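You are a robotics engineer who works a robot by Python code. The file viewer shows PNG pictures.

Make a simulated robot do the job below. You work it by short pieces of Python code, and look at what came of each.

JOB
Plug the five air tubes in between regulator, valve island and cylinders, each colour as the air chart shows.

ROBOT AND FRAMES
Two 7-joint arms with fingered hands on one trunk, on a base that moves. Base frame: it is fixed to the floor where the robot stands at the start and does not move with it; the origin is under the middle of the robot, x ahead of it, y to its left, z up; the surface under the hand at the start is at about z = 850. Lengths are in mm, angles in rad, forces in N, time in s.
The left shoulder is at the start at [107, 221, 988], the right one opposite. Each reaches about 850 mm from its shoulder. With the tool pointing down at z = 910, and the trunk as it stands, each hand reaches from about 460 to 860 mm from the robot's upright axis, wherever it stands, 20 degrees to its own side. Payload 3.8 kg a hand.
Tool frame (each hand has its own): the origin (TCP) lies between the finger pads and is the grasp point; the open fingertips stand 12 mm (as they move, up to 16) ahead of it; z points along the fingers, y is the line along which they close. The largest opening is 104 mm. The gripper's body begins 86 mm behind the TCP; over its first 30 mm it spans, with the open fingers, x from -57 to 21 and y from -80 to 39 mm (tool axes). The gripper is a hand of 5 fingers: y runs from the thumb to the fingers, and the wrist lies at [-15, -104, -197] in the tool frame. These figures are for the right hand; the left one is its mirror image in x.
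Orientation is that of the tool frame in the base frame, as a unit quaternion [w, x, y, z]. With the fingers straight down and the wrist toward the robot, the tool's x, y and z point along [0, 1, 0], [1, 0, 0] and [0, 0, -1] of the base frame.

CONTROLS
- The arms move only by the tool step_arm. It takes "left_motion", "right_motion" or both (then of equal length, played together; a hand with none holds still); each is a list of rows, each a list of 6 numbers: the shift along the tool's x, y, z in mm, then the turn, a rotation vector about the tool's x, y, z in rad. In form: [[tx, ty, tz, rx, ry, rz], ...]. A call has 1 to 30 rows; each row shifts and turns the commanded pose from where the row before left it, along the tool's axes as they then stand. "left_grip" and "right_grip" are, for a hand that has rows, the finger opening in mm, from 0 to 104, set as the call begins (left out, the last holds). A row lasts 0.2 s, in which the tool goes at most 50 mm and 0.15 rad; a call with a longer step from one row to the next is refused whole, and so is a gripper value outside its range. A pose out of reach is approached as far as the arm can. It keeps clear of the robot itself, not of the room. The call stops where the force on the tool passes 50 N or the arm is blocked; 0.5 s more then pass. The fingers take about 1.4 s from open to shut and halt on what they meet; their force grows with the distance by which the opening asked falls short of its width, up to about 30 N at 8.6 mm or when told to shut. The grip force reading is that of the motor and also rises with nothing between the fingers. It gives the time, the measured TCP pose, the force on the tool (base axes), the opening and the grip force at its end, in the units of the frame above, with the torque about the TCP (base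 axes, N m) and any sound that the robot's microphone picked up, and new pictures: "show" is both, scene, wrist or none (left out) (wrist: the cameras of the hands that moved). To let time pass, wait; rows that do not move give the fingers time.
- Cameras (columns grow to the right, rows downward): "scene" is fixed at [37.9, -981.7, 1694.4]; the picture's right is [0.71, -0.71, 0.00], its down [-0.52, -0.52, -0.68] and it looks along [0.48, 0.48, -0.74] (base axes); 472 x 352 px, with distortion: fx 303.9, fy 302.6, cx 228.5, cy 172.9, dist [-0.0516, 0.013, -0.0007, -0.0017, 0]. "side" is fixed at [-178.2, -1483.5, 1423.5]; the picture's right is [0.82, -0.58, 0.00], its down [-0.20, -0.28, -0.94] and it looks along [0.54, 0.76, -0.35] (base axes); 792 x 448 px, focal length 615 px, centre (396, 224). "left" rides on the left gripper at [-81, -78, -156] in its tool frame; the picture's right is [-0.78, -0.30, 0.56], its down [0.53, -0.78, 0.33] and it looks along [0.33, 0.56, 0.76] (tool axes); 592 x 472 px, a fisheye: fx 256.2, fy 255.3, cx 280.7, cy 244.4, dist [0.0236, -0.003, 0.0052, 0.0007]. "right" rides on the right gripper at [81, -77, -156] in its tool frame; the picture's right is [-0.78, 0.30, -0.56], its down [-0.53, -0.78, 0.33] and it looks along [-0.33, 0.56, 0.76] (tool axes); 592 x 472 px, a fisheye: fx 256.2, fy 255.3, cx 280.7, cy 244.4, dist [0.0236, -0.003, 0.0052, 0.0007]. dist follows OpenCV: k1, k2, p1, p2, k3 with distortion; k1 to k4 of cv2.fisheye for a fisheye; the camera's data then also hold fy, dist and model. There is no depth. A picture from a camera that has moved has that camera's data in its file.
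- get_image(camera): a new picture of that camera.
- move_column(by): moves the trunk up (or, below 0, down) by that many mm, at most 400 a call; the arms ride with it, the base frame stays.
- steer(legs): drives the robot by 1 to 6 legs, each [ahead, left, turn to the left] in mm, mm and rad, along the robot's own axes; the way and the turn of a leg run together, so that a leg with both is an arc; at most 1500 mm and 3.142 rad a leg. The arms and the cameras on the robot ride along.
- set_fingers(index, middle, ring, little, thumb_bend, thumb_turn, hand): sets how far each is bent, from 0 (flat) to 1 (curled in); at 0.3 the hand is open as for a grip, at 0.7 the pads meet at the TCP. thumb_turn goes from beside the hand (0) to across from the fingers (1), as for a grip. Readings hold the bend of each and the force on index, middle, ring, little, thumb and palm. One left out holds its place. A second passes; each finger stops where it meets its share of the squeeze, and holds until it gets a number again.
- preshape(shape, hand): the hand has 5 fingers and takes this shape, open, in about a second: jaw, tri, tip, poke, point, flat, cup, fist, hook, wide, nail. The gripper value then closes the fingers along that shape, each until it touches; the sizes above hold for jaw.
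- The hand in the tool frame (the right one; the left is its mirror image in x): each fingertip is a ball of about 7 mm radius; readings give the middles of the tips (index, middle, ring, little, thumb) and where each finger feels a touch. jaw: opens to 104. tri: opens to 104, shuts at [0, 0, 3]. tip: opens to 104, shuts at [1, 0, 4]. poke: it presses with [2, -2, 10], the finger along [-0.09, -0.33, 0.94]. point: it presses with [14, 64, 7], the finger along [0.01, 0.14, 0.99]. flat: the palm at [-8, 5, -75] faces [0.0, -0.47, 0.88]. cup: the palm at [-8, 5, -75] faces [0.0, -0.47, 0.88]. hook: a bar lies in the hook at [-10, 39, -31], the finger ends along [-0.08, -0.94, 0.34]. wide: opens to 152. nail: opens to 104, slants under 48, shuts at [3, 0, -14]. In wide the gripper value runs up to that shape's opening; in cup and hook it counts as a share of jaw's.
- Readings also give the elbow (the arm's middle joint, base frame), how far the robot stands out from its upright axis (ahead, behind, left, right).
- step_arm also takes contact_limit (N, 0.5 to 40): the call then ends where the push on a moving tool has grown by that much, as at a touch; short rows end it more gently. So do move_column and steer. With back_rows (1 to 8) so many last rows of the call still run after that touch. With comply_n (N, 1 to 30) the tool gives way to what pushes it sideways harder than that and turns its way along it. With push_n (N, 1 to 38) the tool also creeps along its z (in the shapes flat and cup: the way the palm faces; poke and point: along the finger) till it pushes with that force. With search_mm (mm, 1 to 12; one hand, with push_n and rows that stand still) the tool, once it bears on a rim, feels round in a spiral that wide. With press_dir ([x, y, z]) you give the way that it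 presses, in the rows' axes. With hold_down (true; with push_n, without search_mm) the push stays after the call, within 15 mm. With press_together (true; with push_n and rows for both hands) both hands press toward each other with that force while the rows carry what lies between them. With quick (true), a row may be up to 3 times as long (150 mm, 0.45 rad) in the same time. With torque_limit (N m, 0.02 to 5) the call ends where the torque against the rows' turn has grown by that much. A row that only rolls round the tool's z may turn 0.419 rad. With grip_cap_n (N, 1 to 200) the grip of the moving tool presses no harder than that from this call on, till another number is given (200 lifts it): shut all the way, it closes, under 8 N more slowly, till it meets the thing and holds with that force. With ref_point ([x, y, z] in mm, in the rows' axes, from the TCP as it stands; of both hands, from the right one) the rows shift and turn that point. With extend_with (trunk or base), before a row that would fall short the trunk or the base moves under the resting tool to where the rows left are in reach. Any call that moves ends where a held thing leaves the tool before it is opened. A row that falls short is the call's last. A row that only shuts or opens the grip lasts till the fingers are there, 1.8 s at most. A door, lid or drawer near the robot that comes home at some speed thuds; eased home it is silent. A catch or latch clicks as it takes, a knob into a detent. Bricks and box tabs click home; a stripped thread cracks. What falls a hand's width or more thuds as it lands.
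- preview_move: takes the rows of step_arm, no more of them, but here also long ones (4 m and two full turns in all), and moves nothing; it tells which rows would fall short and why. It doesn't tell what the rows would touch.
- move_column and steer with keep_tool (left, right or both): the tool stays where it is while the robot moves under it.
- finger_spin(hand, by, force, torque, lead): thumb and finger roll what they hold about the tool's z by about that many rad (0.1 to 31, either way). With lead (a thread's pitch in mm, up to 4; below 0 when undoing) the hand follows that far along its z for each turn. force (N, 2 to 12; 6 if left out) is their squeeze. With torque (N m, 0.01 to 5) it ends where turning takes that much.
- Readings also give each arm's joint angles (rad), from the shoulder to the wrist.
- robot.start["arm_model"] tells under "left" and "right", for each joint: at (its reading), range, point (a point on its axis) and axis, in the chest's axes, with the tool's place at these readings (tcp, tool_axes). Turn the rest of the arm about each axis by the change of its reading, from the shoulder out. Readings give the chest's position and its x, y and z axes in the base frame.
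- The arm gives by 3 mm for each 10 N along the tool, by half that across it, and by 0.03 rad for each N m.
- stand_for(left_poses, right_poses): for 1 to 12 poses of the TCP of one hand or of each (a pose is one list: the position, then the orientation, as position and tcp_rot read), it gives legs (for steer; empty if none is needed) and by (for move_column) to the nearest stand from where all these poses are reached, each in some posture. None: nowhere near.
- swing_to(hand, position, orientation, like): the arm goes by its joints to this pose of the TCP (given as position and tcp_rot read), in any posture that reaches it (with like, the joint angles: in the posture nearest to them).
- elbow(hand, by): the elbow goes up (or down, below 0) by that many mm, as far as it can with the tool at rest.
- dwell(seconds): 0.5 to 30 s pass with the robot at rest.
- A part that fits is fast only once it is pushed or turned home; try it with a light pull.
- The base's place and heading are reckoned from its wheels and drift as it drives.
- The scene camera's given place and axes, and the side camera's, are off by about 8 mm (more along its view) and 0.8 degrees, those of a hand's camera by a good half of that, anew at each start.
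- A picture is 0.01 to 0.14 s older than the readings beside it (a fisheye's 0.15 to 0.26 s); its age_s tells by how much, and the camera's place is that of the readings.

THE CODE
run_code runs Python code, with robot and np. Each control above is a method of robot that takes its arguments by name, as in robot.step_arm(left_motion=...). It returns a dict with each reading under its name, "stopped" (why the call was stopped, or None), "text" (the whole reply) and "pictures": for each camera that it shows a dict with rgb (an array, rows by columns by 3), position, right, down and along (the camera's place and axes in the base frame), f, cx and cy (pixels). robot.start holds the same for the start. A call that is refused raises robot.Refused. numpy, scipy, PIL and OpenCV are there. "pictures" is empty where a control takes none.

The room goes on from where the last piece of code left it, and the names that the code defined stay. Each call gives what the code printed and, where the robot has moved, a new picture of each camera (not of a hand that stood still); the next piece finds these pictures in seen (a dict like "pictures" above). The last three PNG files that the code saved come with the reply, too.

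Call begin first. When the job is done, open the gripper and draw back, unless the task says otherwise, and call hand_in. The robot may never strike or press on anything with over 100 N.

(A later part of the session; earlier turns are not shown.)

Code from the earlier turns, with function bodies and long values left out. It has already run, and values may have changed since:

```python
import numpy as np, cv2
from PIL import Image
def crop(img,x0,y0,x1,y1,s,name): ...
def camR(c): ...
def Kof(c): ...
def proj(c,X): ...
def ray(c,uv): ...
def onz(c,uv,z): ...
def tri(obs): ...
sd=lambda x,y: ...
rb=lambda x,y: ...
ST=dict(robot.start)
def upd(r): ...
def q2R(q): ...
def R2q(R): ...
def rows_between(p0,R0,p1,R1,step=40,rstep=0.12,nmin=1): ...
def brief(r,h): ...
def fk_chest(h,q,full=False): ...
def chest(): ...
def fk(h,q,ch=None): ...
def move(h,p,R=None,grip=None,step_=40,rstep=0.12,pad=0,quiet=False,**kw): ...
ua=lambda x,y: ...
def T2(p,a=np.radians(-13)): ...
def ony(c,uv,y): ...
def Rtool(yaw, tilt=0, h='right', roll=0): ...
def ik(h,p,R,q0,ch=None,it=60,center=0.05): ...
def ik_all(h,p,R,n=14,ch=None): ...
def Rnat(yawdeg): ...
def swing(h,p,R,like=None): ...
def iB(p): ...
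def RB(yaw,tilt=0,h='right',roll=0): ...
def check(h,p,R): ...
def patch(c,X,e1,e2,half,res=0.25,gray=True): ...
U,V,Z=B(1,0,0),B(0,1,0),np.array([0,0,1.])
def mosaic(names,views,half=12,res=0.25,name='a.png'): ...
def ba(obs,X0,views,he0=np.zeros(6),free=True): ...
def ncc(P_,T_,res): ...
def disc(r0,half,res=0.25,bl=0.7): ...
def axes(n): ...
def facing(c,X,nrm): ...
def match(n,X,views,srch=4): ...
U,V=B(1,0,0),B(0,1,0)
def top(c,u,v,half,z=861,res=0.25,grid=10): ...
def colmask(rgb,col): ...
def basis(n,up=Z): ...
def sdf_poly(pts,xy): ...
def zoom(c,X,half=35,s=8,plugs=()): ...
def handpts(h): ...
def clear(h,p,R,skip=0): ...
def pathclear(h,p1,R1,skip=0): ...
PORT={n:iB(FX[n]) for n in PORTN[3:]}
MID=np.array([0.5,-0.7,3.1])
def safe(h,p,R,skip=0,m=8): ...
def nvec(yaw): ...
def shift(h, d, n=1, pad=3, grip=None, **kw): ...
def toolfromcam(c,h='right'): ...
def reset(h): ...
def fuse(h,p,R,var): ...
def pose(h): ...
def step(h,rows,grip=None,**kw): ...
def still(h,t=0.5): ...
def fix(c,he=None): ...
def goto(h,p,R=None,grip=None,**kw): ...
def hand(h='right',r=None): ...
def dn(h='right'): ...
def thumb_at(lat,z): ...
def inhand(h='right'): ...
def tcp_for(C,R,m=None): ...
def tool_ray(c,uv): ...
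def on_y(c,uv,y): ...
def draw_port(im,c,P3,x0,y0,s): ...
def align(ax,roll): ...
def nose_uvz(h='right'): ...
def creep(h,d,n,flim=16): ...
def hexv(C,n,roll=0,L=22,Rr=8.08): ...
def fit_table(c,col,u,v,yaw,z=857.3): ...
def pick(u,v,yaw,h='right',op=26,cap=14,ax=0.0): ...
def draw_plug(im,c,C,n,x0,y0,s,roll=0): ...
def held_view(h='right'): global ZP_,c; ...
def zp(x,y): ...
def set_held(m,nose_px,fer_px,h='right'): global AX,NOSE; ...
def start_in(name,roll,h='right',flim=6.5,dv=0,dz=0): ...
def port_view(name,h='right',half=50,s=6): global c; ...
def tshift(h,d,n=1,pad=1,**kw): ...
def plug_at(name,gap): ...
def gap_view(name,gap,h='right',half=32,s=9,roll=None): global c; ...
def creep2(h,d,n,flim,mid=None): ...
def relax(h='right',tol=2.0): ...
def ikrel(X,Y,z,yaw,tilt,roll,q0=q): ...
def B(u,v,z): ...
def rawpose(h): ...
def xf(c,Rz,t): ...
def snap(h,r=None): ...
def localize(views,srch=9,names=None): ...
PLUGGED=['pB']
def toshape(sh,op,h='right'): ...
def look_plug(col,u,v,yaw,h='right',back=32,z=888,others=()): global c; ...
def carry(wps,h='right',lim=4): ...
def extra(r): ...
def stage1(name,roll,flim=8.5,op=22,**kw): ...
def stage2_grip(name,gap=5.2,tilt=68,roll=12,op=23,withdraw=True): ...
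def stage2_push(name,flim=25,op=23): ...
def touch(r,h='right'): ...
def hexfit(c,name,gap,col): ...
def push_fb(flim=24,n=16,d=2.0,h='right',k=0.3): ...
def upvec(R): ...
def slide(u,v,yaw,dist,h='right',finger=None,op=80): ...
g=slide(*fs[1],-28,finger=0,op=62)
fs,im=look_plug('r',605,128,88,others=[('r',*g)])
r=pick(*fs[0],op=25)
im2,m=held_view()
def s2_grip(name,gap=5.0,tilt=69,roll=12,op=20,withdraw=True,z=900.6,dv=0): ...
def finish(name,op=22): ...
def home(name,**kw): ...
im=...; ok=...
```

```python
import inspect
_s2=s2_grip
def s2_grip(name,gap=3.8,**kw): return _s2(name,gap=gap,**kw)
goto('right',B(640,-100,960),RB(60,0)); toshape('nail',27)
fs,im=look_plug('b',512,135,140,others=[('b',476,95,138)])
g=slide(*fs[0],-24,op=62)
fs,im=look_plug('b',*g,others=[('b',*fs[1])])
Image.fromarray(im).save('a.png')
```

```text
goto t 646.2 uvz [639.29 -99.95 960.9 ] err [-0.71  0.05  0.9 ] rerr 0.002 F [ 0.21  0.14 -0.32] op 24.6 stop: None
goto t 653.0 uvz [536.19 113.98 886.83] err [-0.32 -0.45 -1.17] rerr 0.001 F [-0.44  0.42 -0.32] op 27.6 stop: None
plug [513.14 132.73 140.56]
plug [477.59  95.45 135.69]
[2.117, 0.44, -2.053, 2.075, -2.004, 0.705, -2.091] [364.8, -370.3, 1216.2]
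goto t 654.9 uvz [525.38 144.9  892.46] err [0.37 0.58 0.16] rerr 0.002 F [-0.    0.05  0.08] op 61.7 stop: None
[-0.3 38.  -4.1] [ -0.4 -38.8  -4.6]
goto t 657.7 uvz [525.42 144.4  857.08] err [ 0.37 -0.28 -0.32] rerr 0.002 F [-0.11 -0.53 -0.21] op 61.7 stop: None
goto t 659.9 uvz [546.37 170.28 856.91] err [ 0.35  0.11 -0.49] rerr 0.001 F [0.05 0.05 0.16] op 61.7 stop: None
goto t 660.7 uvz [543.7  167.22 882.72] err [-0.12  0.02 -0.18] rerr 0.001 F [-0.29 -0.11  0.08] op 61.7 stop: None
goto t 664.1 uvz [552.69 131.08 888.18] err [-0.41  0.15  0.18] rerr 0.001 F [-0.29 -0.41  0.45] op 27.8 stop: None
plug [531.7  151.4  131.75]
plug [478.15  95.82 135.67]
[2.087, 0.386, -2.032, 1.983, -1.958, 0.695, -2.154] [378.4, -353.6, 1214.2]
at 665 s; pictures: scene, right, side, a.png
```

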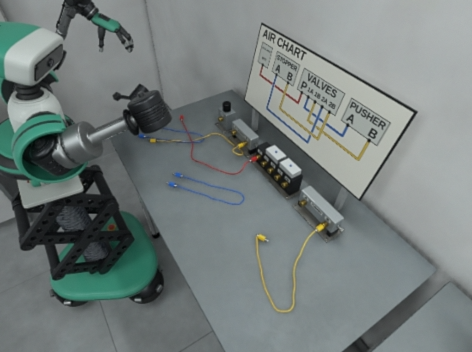

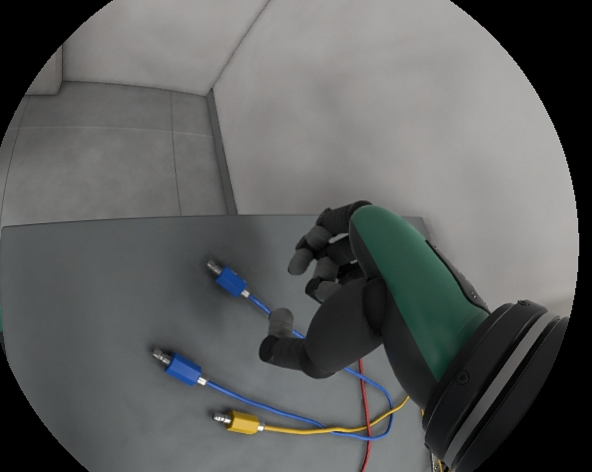

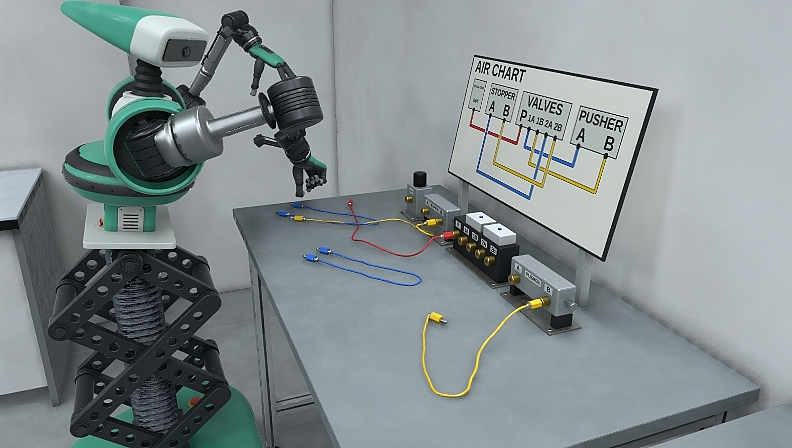

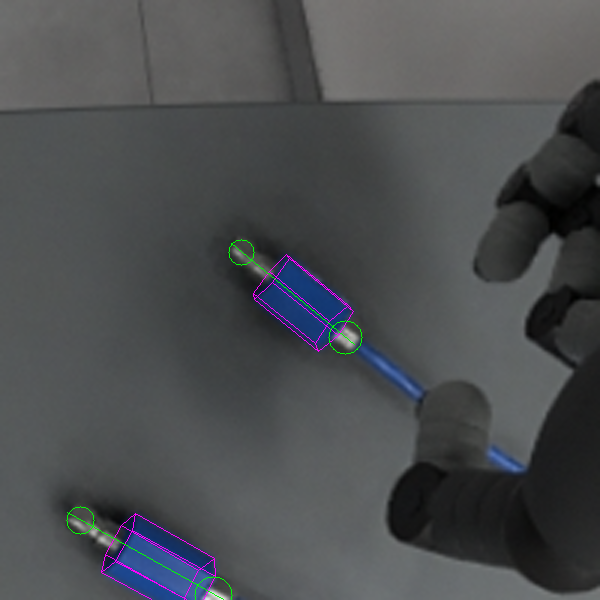

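```python
r=pick(*fs[0],op=25)
if not r['stopped']:
    ok=carry([(540,130,920,120),(530,20,960,70),(540,-100,960,25),(620,-160,930,0,10),(735,-136,900.5,0,25)])
im2,m=held_view(); Image.fromarray(im2).save('a.png')
```

```text
goto t 665.5 uvz [533.73 149.31 864.43] err [ 0.16 -0.    0.43] rerr 0.003 F [ 0.26  0.05 -0.11] op 25.2 stop: None
goto t 668.0 uvz [535.77 149.03 843.  ] err [ 2.2  -0.28  3.  ] rerr 0.005 F [ 0.16 -0.68  3.3 ] op 25.1 stop: stopped in row 10 (right hand): the force on the tool changed by as much as was asked; the commanded pose now lies on the row's line, as far along as the tool got
op 11.8 gf 5.0 ff [6.6, 0.0, 0.0, 0.0, 5.6, 0.0] tips [2.6, 11.7, -14.2] [-9.6, -3.7, -57.1] [3.3, -13.7, -14.9] F [ 0.58 -0.53  2.76]
    right_touch: [[4.5, 8.8, -13.0], -, -, -, [3.1, -8.6, -13.8]]
    stops so far: 1
op 8.1 gf 14.0 ff [11.6, 0.0, 0.0, 0.0, 11.5, 0.1] tips [3.8, 10.5, -14.1] [-8.7, -1.9, -58.4] [3.3, -13.7, -14.9] F [-0.21  0.09 -0.06]
    right_touch: [[4.4, 6.4, -15.1], -, -, -, [3.6, -9.4, -14.1]]
    stops so far: 1
goto t 677.2 uvz [541.52 127.68 905.81] err [ 0.12  0.1  -0.19] rerr 0.002 F [ 0.24  0.02 -0.05] op 8.0 stop: None
goto t 682.5 uvz [528.34  17.1  946.  ] err [-0.7  -0.27 -0.  ] rerr 0.003 F [ 0.25 -0.2  -0.21] op 8.0 stop: None
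goto t 687.8 uvz [ 538.16 -101.26  946.26] err [ 0.7  -0.08  0.26] rerr 0.001 F [ 0.27  0.05 -0.55] op 8.0 stop: None
goto t 693.3 uvz [ 617.33 -157.1   916.58] err [0.13 0.47 0.37] rerr 0.002 F [-0.03 -0.08 -0.1 ] op 8.3 stop: None
goto t 698.8 uvz [ 732.59 -129.8   886.93] err [ 0.39  0.29 -0.88] rerr 0.003 F [ 0.23 -0.33 -0.12] op 8.3 stop: None
op 8.3 gf 14.2 ff [12.6, 0.0, 0.0, 0.0, 12.6, 0.0] tips [2.9, 9.7, -13.9] [-8.7, -1.9, -58.4] [3.1, -13.7, -14.5] F [ 0.23 -0.33 -0.12]
    right_touch: [[3.7, 6.5, -14.1], -, -, -, [2.7, -8.6, -13.8]]
    stops so far: 1
[1.948, 0.522, -1.986, 1.234, -1.457, 1.477, -0.878] [363.3, -389.5, 1174.9]
tips mid [  3.85  -1.85 -14.2 ] dx 1.4999999999999996
at 699 s; pictures: scene, right, side, a.png
```

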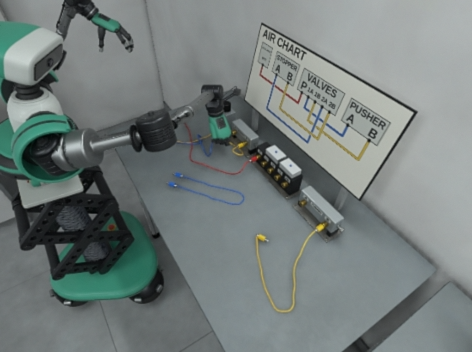

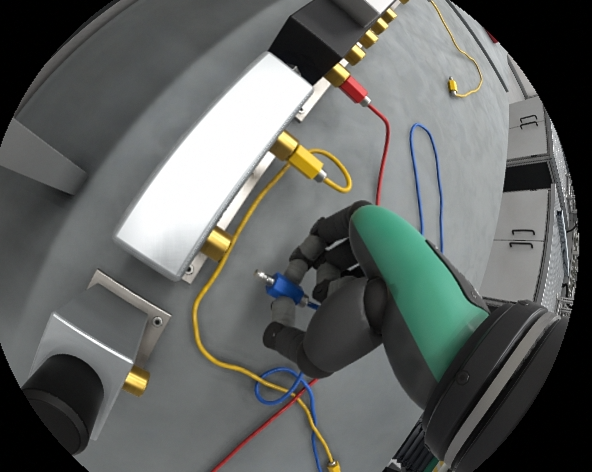

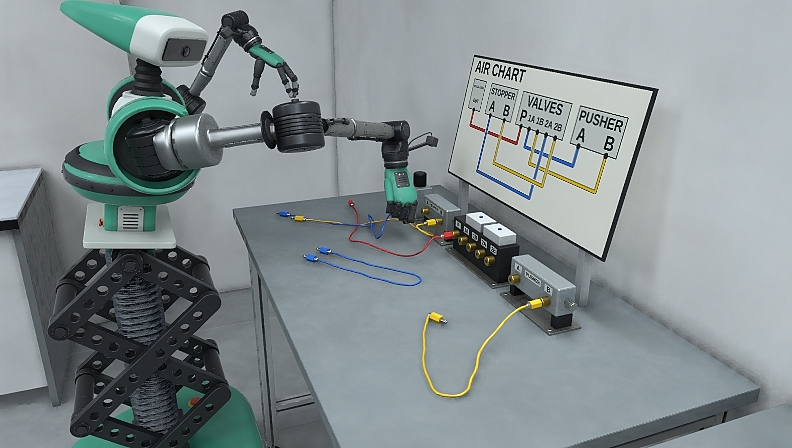

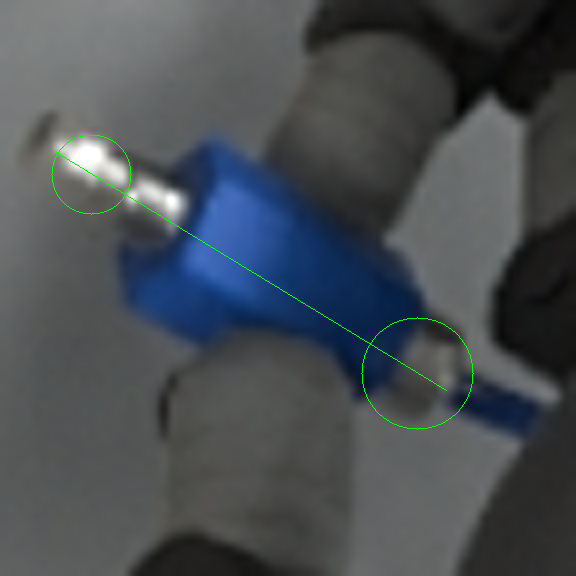

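```python
set_held(m,(73,162),(415,368))
ok,im=stage1('sA',25)
if ok: ok,im=home('sA',roll=14)
Image.fromarray(im).save('a.png')
```

```text
nose [ 26.72  -1.85 -14.29] [ 26.7   -1.82 -14.23] fer [-10.34  -1.85 -14.85] ax [1.   0.   0.01]
goto t 700.3 uvz [ 748.23 -131.51  886.83] err [0.23 0.06 0.17] rerr 0.002 F [-0.03  0.04  0.15] op 8.3 stop: None
goto t 701.5 uvz [ 753.24 -131.55  886.67] err [-0.26  0.03  0.01] rerr 0.002 F [ 0.08 -0.43 -0.18] op 8.3 stop: None
nose [ 779.91 -135.72  900.35]
[ 784.44 -137.38  901.17] F [-0.14 -0.15  0.11] T [0.01 0.01 0.01] op 8.3 [4.6, 10.0, -13.9] [3.1, -13.7, -14.5] []
[ 786.06 -136.39  899.87] F [-0.58 -0.55  0.49] T [ 0.01 -0.01 -0.02] op 8.3 [4.6, 10.0, -13.9] [3.4, -13.0, -14.5] []
[ 786.58 -136.88  900.17] F [-1.39 -0.75  0.17] T [0.02 0.   0.04] op 8.3 [4.6, 10.0, -13.9] [3.4, -13.0, -14.5] []
[ 788.52 -135.49  899.87] F [-2.47 -0.71  0.4 ] T [ 0.   -0.05 -0.01] op 8.3 [2.9, 10.1, -13.4] [3.4, -13.0, -14.5] []
[ 788.09 -136.31  900.57] F [-3.86 -0.63  0.45] T [ 0.01 -0.05 -0.06] op 8.2 [2.9, 10.1, -13.4] [3.4, -13.0, -14.5] []
[ 789.98 -136.21  902.02] F [-3.71 -0.56  0.23] T [-0.02 -0.05 -0.01] op 8.2 [2.9, 10.1, -13.4] [2.0, -12.8, -15.7] []
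[ 790.37 -136.11  901.82] F [-4.7  -1.43  0.05] T [-0.02 -0.04  0.  ] op 8.2 [2.9, 10.1, -13.4] [2.0, -12.8, -15.7] []
[ 791.62 -136.64  900.62] F [-7.36 -0.42  0.09] T [ 0.01 -0.1  -0.06] op 8.1 [2.9, 10.1, -13.4] [2.0, -12.8, -15.7] []
[ 793.06 -136.19  899.52] F [-9.   -0.98 -0.28] T [ 0.02 -0.11 -0.03] op 8.0 [2.9, 10.1, -13.4] [2.0, -12.8, -15.7] []
[ 792.11 -136.77  902.18] F [-3.03 -0.52 -0.21] T [ 0.02 -0.04 -0.02] op 8.0 [2.9, 10.1, -13.4] [3.1, -13.0, -14.8] []
goto t 719.2 uvz [ 714.75 -136.05  964.89] err [-0.25 -0.05 -0.11] rerr 0.002 F [-0.07 -0.22  0.14] op 22.2 stop: None
goto t 724.6 uvz [ 751.07 -144.11  927.84] err [ 0.45  0.04 -0.06] rerr 0.002 F [ 0.51 -0.39  0.35] op 21.2 stop: None
goto t 725.7 uvz [ 750.43 -142.68  921.83] err [-0.18  0.01 -0.24] rerr 0.002 F [-0.19 -0.01  0.02] op 21.2 stop: None
[1.99, 0.553, -2.238, 1.854, -2.553, 1.545, 0.602] [355.6, -397.9, 1177.4]
goto t 728.0 uvz [ 750.66 -137.55  900.66] err [ 0.04 -0.18 -0.07] rerr 0.001 F [ 0.04 -0.23  0.16] op 21.2 stop: None
op 6.6 gf 4.4 ff [4.8, 0.0, 0.0, 0.0, 4.6, 0.0] tips [1.3, 8.3, 3.9] [-9.1, -3.0, -56.2] [0.3, -12.9, 2.5] F [-0.27 -0.37  0.23]
    right_touch: [[-0.4, 3.4, 3.7], -, -, -, [-0.3, -7.2, 3.7]]
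    stops so far: 1
dx -1.15
op 4.3 gf 10.2 ff [9.4, 0.0, 0.0, 0.0, 10.1, 0.0] tips [1.3, 8.0, 4.4] [-7.7, -2.2, -58.9] [0.1, -10.7, 3.0] F [-0.35  0.11  0.48]
    right_touch: [[0.8, 4.5, 4.1], -, -, -, [-0.1, -6.5, 3.1]]
    stops so far: 1
dx -0.35
[ 755.02 -138.04  899.18] F [-2.34 -0.12  0.15] op 4.3 [1.3 8.  4.4] [  0.1 -10.7   3. ] 9.7 10.4 []
[ 754.88 -137.86  900.18] F [-5.7  -0.05  0.47] op 4.3 [1.3 8.  4.4] [  0.1 -10.7   3. ] 10.4 10.7 []
[ 755.45 -137.33  897.92] F [-9.62 -0.34  0.52] op 4.3 [1.3 8.  4.4] [ -0.4 -11.4   3.6] 11.6 11.4 []
[ 755.76 -137.72  897.4 ] F [-11.63  -0.63   0.83] op 4.3 [1.3 8.  4.4] [ -1.6 -10.9   3.7] 12.1 11.9 []
[ 755.77 -136.9   897.8 ] F [-12.87  -0.26   0.41] op 4.3 [1.3 8.  4.4] [ -1.6 -10.9   3.7] 12.7 11.9 []
[ 757.65 -136.58  898.19] F [-16.08  -0.81   0.88] op 4.7 [1.3 8.  4.4] [ -1.6 -10.9   3.7] 14.5 12.7 []
[ 759.02 -136.33  898.59] F [-18.62  -0.29   1.55] op 4.8 [1.3 8.  4.4] [ -1.6 -10.9   3.7] 15.6 14.1 []
[ 760.4  -136.42  898.06] F [-16.3   -0.08   2.21] op 4.7 [1.3 8.  4.4] [ -3.2 -11.4   3.5] 15.3 13.7 ['heard: snap']
[ 760.5  -136.4   898.16] F [-16.48  -0.07   1.65] op 4.7 [1.3 8.  4.4] [ -3.2 -11.4   3.5] 15.2 14.0 []
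relax [-5.97  0.35  1.  ]
relax [-2.71 -0.49  0.55]
relax [-0.4  -0.28  1.48]
goto t 752.3 uvz [ 767.27 -139.2   902.  ] err [-3.26 -1.58  1.24] rerr 0.002 F [-2.2  -1.14  0.4 ] op 23.8 stop: stopped in row 5 (right hand): the force on the tool changed by as much as was asked; the commanded pose now lies on the row's line, as far along as the tool got
goto t 756.3 uvz [ 735.68 -125.64  949.24] err [ 0.68  0.36 -0.76] rerr 0.002 F [-0.11  0.05 -0.27] op 23.8 stop: None
at 757 s; pictures: scene, right, side, a.png
```

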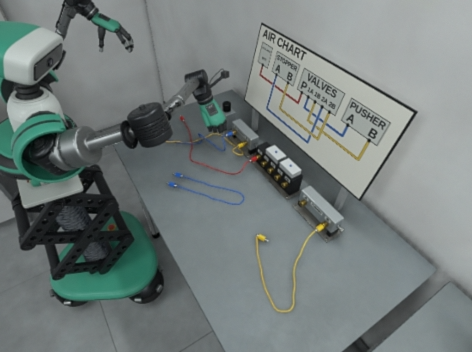

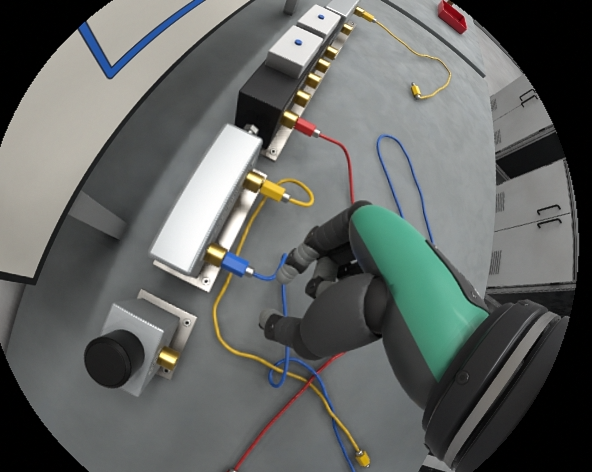

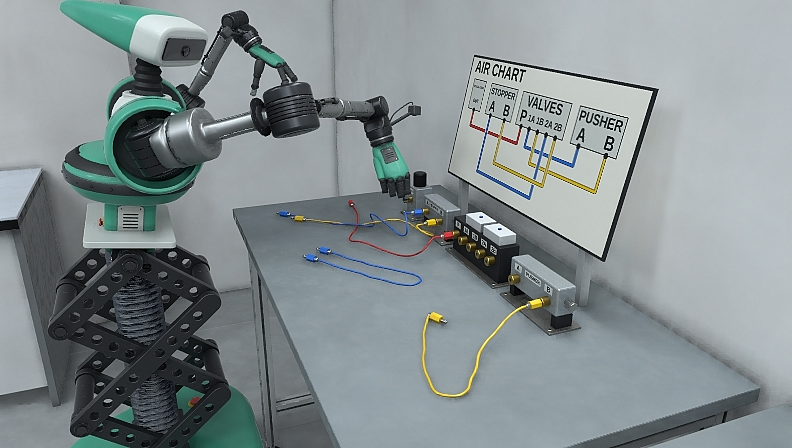

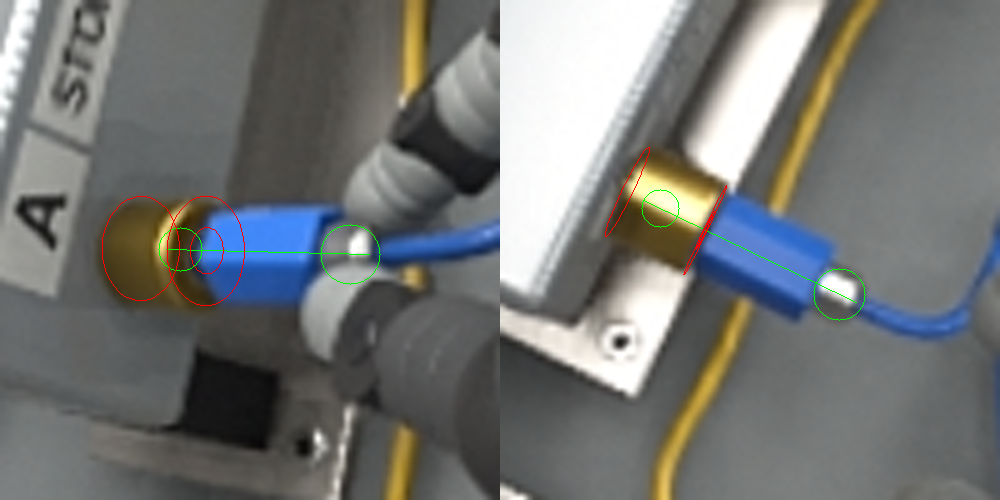

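```python
def pulltest(name,tilt=40,roll=15,op=22,f=7.5):
    toshape('tip',op) if ST['right_shape']!='tip' else step('right',[[0]*6]*3,grip=op)
    R=RB(0,tilt,roll=roll); p=plug_at(name,1)-U*1-R@(MID+[0,-0.8,0]); up=upvec(R)
    safe('right',p+up*35,R,skip=3); goto('right',p+up*35,R); still('right')
    r=goto('right',p,R,step_=5,contact_limit=4)
    if not r['stopped']:
        r=step('right',[[0]*6]*10,grip=0,grip_cap_n=16); hand('right',r); creep2('right',(-2,0,0),5,f); relax()
        step('right',[[0]*6]*5,grip=op); reset('right')
    shift('right',iB(up*38),n=4,pad=0,contact_limit=4)
pulltest('sA'); pulltest('sB')
goto('right',B(640,-150,960),RB(40,0)); toshape('nail',27)
p,R=B(590,-130,960),RB(60); safe('right',p,R); goto('right',p,R); c=still('right')
Image.fromarray(top(c,640,-40,170,z=854,res=.34,grid=20)).save('a.png')
```

```text
goto t 758.8 uvz [ 771.28 -147.18  935.98] err [ 0.05 -0.14  0.08] rerr 0.002 F [ 0.82 -0.68 -0.05] op 23.8 stop: None
goto t 761.5 uvz [ 771.36 -138.08  902.1 ] err [ 0.14 -0.1   0.  ] rerr 0.001 F [ 0.11 -0.14 -0.24] op 23.8 stop: None
op 11.6 gf 16.1 ff [13.9, 0.1, 0.0, 0.0, 12.4, 0.1] tips [0.3, 9.3, 2.5] [-9.1, -2.0, -58.6] [0.5, -13.2, 2.4] F [ 0.15 -0.26  0.02]
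    right_touch: [[2.0, 4.7, 3.4], -, -, -, [-0.2, -9.7, 2.6]]
    stops so far: 1
[ 774.56 -135.95  900.99] F [ 3.17 -0.72 -0.39] op 11.5 [1.2 8.9 4.6] [  0.5 -13.2   2.4] 13.9 12.1 []
[ 773.94 -135.91  902.59] F [ 6.68 -0.22 -0.02] op 10.9 [1.2 8.9 4.6] [  0.4 -14.2   1.9] 13.8 12.6 []
[ 773.59 -135.7   902.49] F [ 9.51 -1.11  0.02] op 10.8 [1.2 8.9 4.6] [  0.4 -14.2   1.9] 13.8 12.5 []
relax [ 3.8   0.15 -0.19]
relax [ 1.79 -1.25  0.08]
goto t 775.6 uvz [ 771.42 -226.97  936.73] err [ 0.2  -0.13  0.83] rerr 0.001 F [ 0.41 -0.58  0.08] op 23.8 stop: None
goto t 778.4 uvz [ 771.18 -218.17  901.99] err [-0.05 -0.39 -0.11] rerr 0.000 F [ 0.29  0.31 -0.65] op 23.8 stop: None
op 12.0 gf 15.8 ff [14.2, 0.1, 0.0, 0.0, 14.0, 0.1] tips [0.7, 10.8, 4.1] [-7.9, -1.5, -59.4] [-0.4, -13.9, 2.7] F [-0.17  0.06  0.03]
    right_touch: [[0.3, 7.3, 4.0], -, -, -, [0.1, -8.4, 3.1]]
    stops so far: 1
[ 773.65 -217.19  900.05] F [ 3.33 -0.01 -0.17] op 11.5 [ 0.7 10.8  4.1] [  1.2 -13.8   3. ] 14.3 13.8 []
[ 773.62 -215.35  900.45] F [ 5.29 -0.75 -0.14] op 11.5 [ 0.7 10.8  4.1] [  1.2 -13.8   3. ] 14.5 13.3 []
[ 772.71 -215.86  900.25] F [ 8.35  0.52 -0.17] op 11.4 [ 0.7 10.8  4.1] [  1.2 -13.8   3. ] 13.1 13.3 []
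relax [ 4.33 -0.05  0.17]
relax [ 0.29 -0.45  0.43]
goto t 792.6 uvz [ 639.84 -150.61  959.69] err [-0.16 -0.61 -0.31] rerr 0.004 F [-0.5  -0.04 -0.04] op 21.9 stop: None
goto t 797.6 uvz [ 590.22 -130.14  959.73] err [ 0.22 -0.14 -0.27] rerr 0.001 F [-0.32  0.58  0.02] op 27.8 stop: None
at 798 s; pictures: scene, right, side, a.png
```

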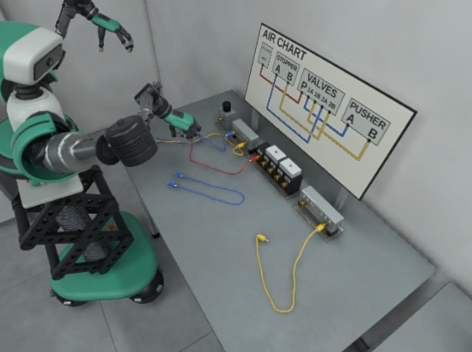

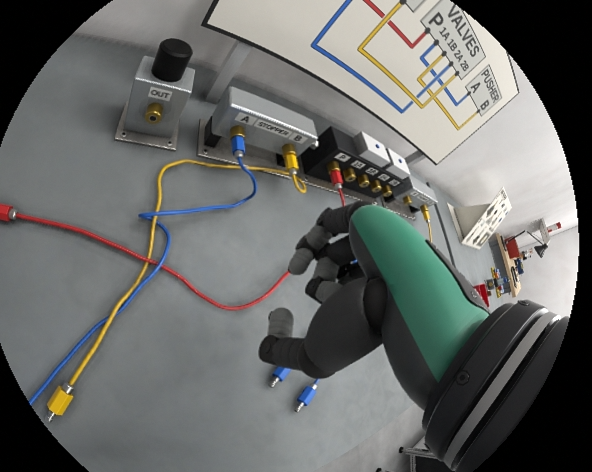

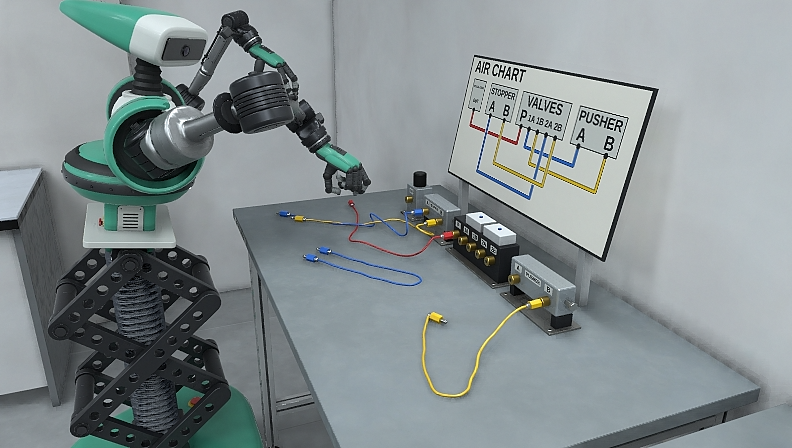

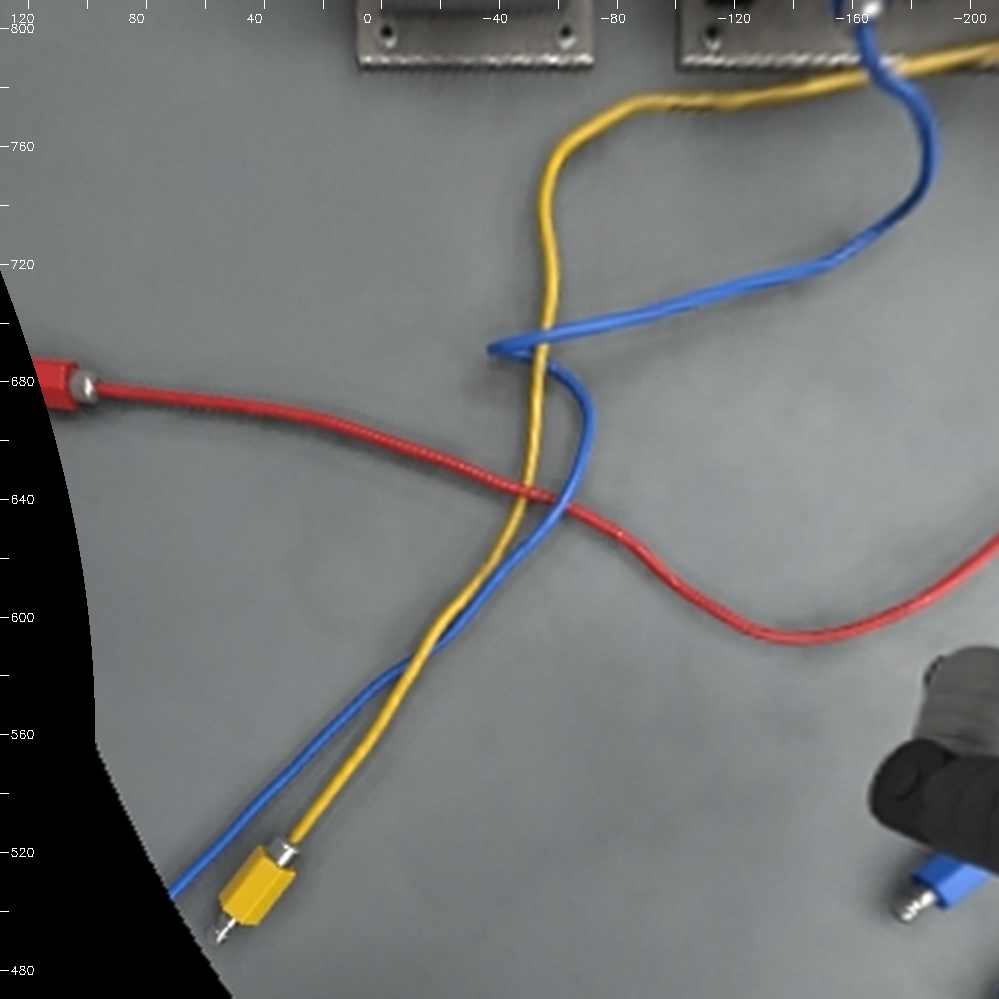

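```python
fs,im=look_plug('r',678,117,70)
r=pick(*fs[0],op=25)
if not r['stopped']:
    ok=carry([(665,80,905,55),(665,0,910,15,10),(735,-31.3,900.5,0,25)])
im2,m=held_view(); Image.fromarray(np.hstack([im[:576],im2])).save('a.png')
```

```text
goto t 800.1 uvz [665.42  87.06 887.34] err [-1.64  0.13 -0.66] rerr 0.004 F [ 0.1   0.58 -0.51] op 27.8 stop: None
plug [678.43 113.08  82.91]
[2.032, 0.12, -2.03, 1.564, -1.904, 1.321, -1.243] [408.3, -281.6, 1204.4]
goto t 801.8 uvz [678.61 110.06 863.63] err [ 0.53 -0.24 -0.37] rerr 0.002 F [-0.02  0.38 -0.49] op 24.3 stop: None
goto t 804.1 uvz [679.11 110.18 843.8 ] err [ 1.02 -0.12  3.8 ] rerr 0.004 F [-0.86 -1.13  1.2 ] op 24.7 stop: stopped in row 9 (right hand): the force on the tool changed by as much as was asked; the commanded pose now lies on the row's line, as far along as the tool got
op 11.7 gf 5.2 ff [7.5, 0.1, 0.0, 0.1, 5.8, 0.0] tips [2.9, 11.9, -14.1] [-9.6, -2.6, -56.2] [2.9, -14.0, -14.6] F [ 0.49 -0.09  3.27]
    right_touch: [[4.1, 9.9, -11.9], -, -, -, [3.0, -9.0, -14.1]]
    stops so far: 1
op 8.2 gf 13.4 ff [11.5, 0.0, 0.0, 0.0, 11.5, 0.1] tips [3.5, 9.3, -14.1] [-8.3, -2.4, -59.4] [2.0, -13.5, -15.0] F [-0.34  0.06 -0.19]
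    right_touch: [[3.7, 6.5, -14.8], -, -, -, [3.8, -8.9, -13.2]]
    stops so far: 1
goto t 812.7 uvz [663.44  77.51 891.04] err [ 0.04 -0.2   0.04] rerr 0.001 F [ 0.45  0.16 -0.21] op 8.1 stop: None
goto t 816.5 uvz [661.43   1.72 896.28] err [-0.23  0.09  0.07] rerr 0.003 F [ 0.29  0.57 -0.46] op 7.9 stop: None
goto t 820.5 uvz [731.91 -25.61 887.91] err [-0.29 -0.23  0.1 ] rerr 0.002 F [ 0.22  0.15 -0.81] op 7.9 stop: None
op 7.9 gf 13.8 ff [12.2, 0.0, 0.1, 0.0, 11.9, 0.1] tips [3.5, 9.3, -14.1] [-9.7, -1.5, -59.0] [2.6, -14.1, -14.6] F [ 0.22  0.15 -0.81]
    right_touch: [[2.7, 6.5, -15.7], -, -, -, [3.4, -9.2, -13.6]]
    stops so far: 1
[1.82, 0.284, -1.806, 1.072, -1.534, 1.578, -0.77] [401.0, -326.6, 1150.4]
tips mid [  3.05  -2.4  -14.35] dx 0.8999999999999999
at 821 s; pictures: scene, right, side, a.png
```

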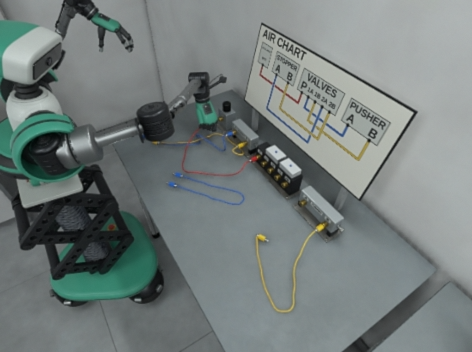

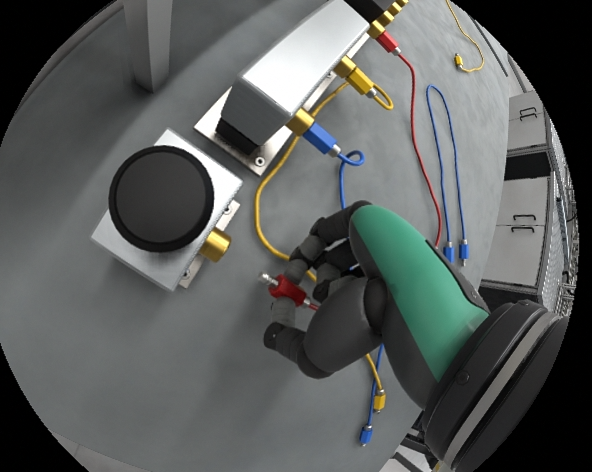

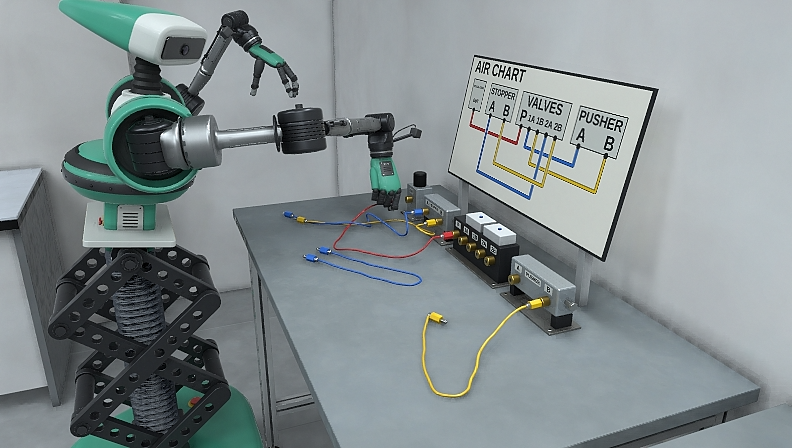

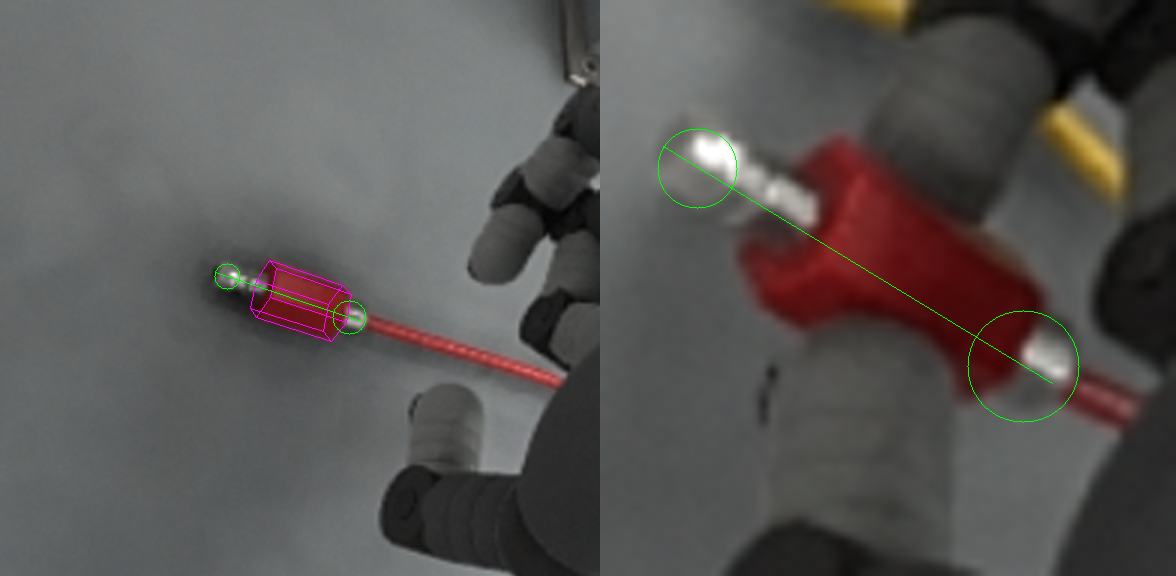

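```python
m[1]=-1.9
def finish(name,op=22):
    creep2('right',(1.5,0,0),1,26); relax(); step('right',[[0]*6]*5,grip=op); reset('right'); PLUGGED.append(name)
    r=shift('right',iB(upvec(pose('right')[1])*32)+[-2,0,0],n=4,pad=0,contact_limit=4)
    if r['stopped']: print(r['stopped']); return gap_view(name,1,half=50,s=5)
    pulltest(name)
    R=RB(0,15,roll=20); p=B(735,PORT[name][1]+10,950); safe('right',p,R); goto('right',p,R)
    return gap_view(name,1,half=50,s=5)
set_held(m,(100,158),(428,364))
ok,im=stage1('OUT',25)
if ok: ok,im=home('OUT',roll=14,z=900.3)
Image.fromarray(im).save('a.png')
```

```text
nose [ 24.49  -1.9  -15.11] [ 24.29  -1.65 -14.64] fer [-12.44  -1.9  -14.26] ax [ 1.    0.01 -0.02]
goto t 821.9 uvz [750.34 -26.69 886.84] err [ 0.28  0.24 -0.04] rerr 0.001 F [ 0.29  0.01 -0.48] op 7.9 stop: None
goto t 823.1 uvz [755.6  -27.21 887.05] err [ 0.04 -0.27  0.17] rerr 0.001 F [ 0.32 -0.19  0.17] op 7.9 stop: None
nose [780.08 -31.56 900.61]
[785.13 -32.41 900.8 ] F [ 0.08 -0.28 -0.17] T [-0.01  0.02  0.02] op 7.9 [3.5, 9.3, -14.1] [2.6, -14.1, -14.6] []
[784.3  -32.56 900.63] F [-0.65 -0.89 -0.58] T [0.   0.   0.03] op 7.9 [3.5, 9.3, -14.1] [2.6, -14.1, -14.6] []
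[787.15 -31.58 899.53] F [-1.69 -0.92 -0.92] T [ 0.04 -0.04 -0.05] op 7.9 [3.5, 9.3, -14.1] [2.1, -14.6, -15.6] []
[788.18 -30.72 900.43] F [-2.98 -1.62 -0.7 ] T [ 0.02 -0.01 -0.01] op 8.0 [3.5, 9.3, -14.1] [3.2, -14.2, -14.7] []
[788.08 -29.7  900.55] F [-4.66  0.55 -0.24] T [-0.04 -0.06  0.01] op 8.4 [2.1, 10.7, -14.2] [3.2, -14.2, -14.7] []
[790.54 -30.97 899.65] F [-4.19 -0.18 -0.47] T [ 0.02 -0.03 -0.02] op 8.4 [2.1, 10.7, -14.2] [3.2, -14.2, -14.7] []
[790.86 -29.85 900.83] F [-5.68 -0.52 -0.64] T [ 0.02 -0.07 -0.02] op 8.4 [2.1, 10.7, -14.2] [3.2, -14.2, -14.7] []
[791.84 -31.37 900.23] F [-7.24 -1.34 -0.32] T [ 0.02 -0.12 -0.04] op 8.4 [2.1, 10.7, -14.2] [2.1, -13.7, -14.3] []
[792.5  -30.7  900.43] F [-8.03 -0.89 -0.4 ] T [-0.01 -0.12 -0.03] op 8.4 [2.1, 10.7, -14.2] [2.1, -13.7, -14.3] []
[794.61 -31.28 899.64] F [-9.58 -0.76 -0.74] T [ 0.03 -0.12 -0.08] op 8.4 [2.1, 10.7, -14.2] [1.3, -14.7, -16.3] []
[793.29 -31.11 899.89] F [-3.8   0.06 -0.61] T [-0.01 -0.08  0.03] op 8.6 [2.1, 10.7, -14.2] [2.5, -14.8, -14.6] []
goto t 841.9 uvz [715.34 -31.29 964.97] err [ 0.34  0.01 -0.03] rerr 0.002 F [ 0.12 -0.12  0.27] op 23.2 stop: None
goto t 847.7 uvz [751.02 -39.68 927.62] err [ 0.41 -0.23  0.03] rerr 0.002 F [ 0.27 -0.08 -0.16] op 20.3 stop: None
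goto t 849.2 uvz [750.44 -38.08 921.71] err [-0.18 -0.09 -0.06] rerr 0.002 F [0.04 0.12 0.2 ] op 20.3 stop: None
[1.923, 0.234, -2.168, 1.651, -2.409, 1.628, 0.637] [401.8, -322.3, 1170.2]
goto t 851.7 uvz [751.09 -34.2  904.6 ] err [ 0.48 -1.53  4.18] rerr 0.007 F [ 1.09 -0.26  2.2 ] op 20.3 stop: stopped in row 7 (right hand): the force on the tool changed by as much as was asked; the commanded pose now lies on the row's line, as far along as the tool got
op 20.3 gf 0.1 ff [0.1, 0.0, 0.1, 0.1, 0.0, 0.0] tips [0.0, 16.9, 3.9] [-9.6, -4.1, -47.2] [0.5, -17.7, 3.0] F [ 1.09 -0.26  2.2 ]
    stops so far: 1
    stopped in row 7 (right hand): the force on the tool changed by as much as was asked; the commanded pose now lies on the row's line, as far along as the tool got
GRIP NOT OK
at 852 s; pictures: scene, right, side, a.png
```

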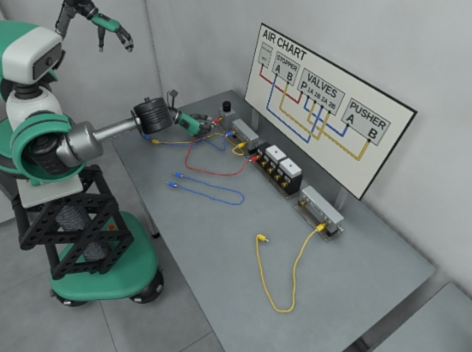

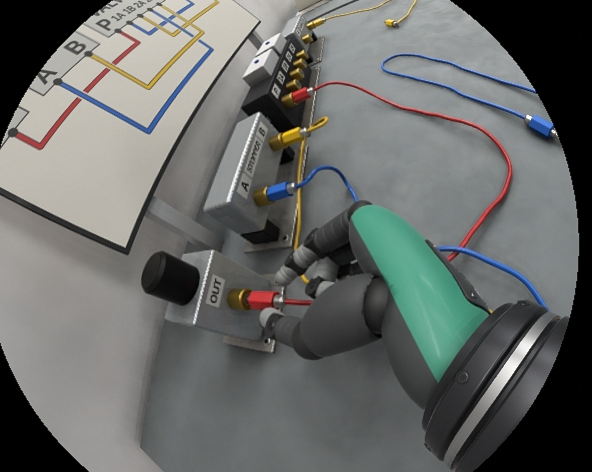

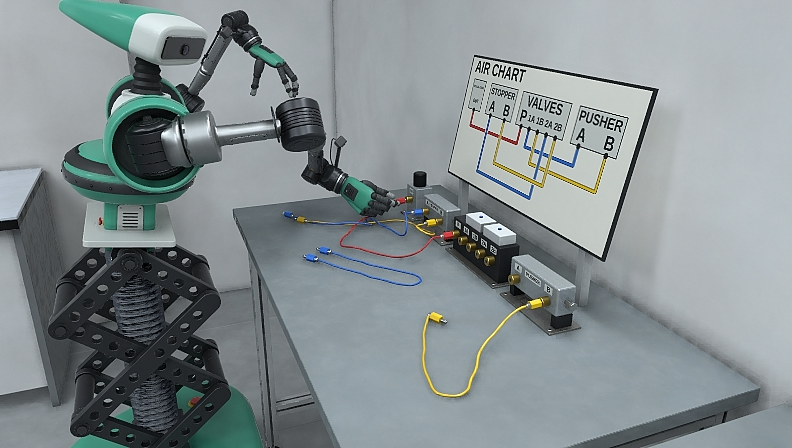

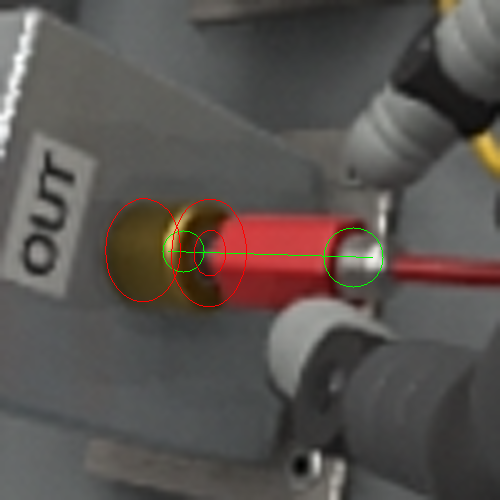

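```python
shift('right',(0,0,10),n=2,pad=0)
ok,im=home('OUT',roll=9,tilt=62,z=900.3,withdraw=False)
Image.fromarray(im).save('a.png')
```

```text
goto t 855.3 uvz [750.64 -36.53 928.66] err [-0.06  0.58  0.02] rerr 0.001 F [-0.3  -0.59 -0.15] op 20.3 stop: None
goto t 856.5 uvz [750.5  -36.28 923.11] err [-0.2  -0.11  0.4 ] rerr 0.001 F [-0.45 -0.13  0.27] op 20.3 stop: None
[1.948, 0.227, -2.15, 1.625, -2.321, 1.623, 0.468] [404.0, -316.9, 1177.5]
goto t 858.9 uvz [750.59 -33.01 901.07] err [-0.11 -0.28  0.09] rerr 0.001 F [-0.01  0.02  0.1 ] op 20.3 stop: None
op 0.1 gf 5.4 ff [0.0, 0.0, 0.0, 0.0, 6.9, 0.0] tips [3.4, 1.2, 3.1] [-9.4, -1.7, -58.5] [2.8, -7.6, 2.0] F [-1.24 -0.6   2.09]
    right_touch: [-, -, -, -, [0.9, -3.0, 4.2]]
    stops so far: 1
GRIP NOT OK
at 863 s; pictures: scene, right, side, a.png
```

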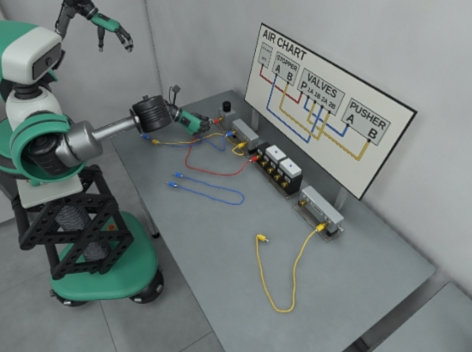

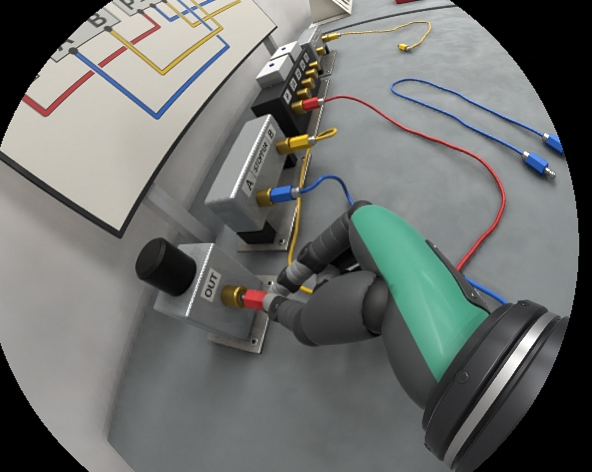

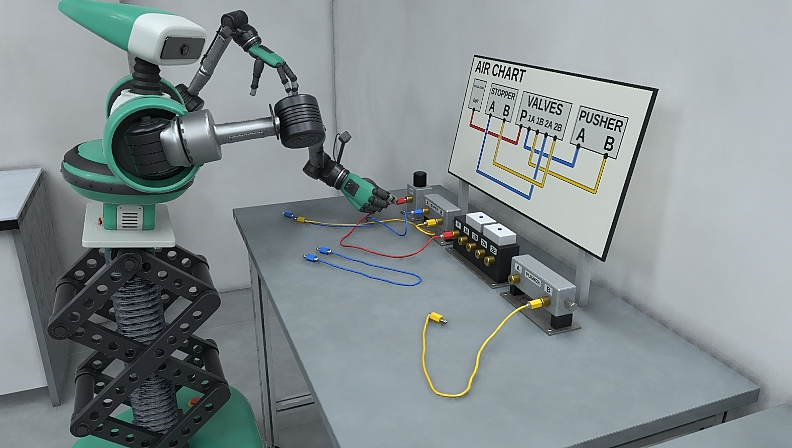

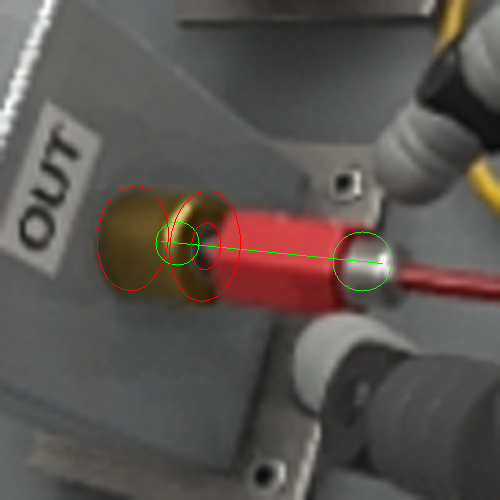

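```python
r=step('right',[[0]*6]*5,grip=22); hand('right',r)
a=gap_view('OUT',5,half=40,s=7); c_a=c
shift('right',(-2,0,32),n=3,pad=0)
R=RB(0,15,roll=20); p=B(735,PORT['OUT'][1]+10,950); safe('right',p,R); goto('right',p,R)
b=gap_view('OUT',5,half=40,s=7); c_b=c
R=RB(30,25,roll=-25); p=B(745,PORT['OUT'][1]-30,950); safe('right',p,R); goto('right',p,R)
d=gap_view('OUT',5,half=40,s=7); c_d=c
Image.fromarray(np.hstack([a,b,d])).save('a.png')
```

```text
op 24.9 gf 0.1 ff [0.1, 0.1, 0.0, 0.0, 0.0, 0.1] tips [-0.2, 17.3, 3.9] [-9.1, -3.9, -47.5] [-0.2, -18.5, 3.5] F [-0.07  0.13  0.69]
    stops so far: 1
goto t 869.4 uvz [734.67 -21.03 950.  ] err [-0.33  0.27  0.  ] rerr 0.001 F [0.17 0.12 0.3 ] op 24.9 stop: None
goto t 872.0 uvz [745.37 -61.31 950.06] err [ 0.37 -0.01  0.06] rerr 0.000 F [0.14 0.19 0.1 ] op 24.9 stop: None
at 873 s; pictures: scene, right, side, a.png
```

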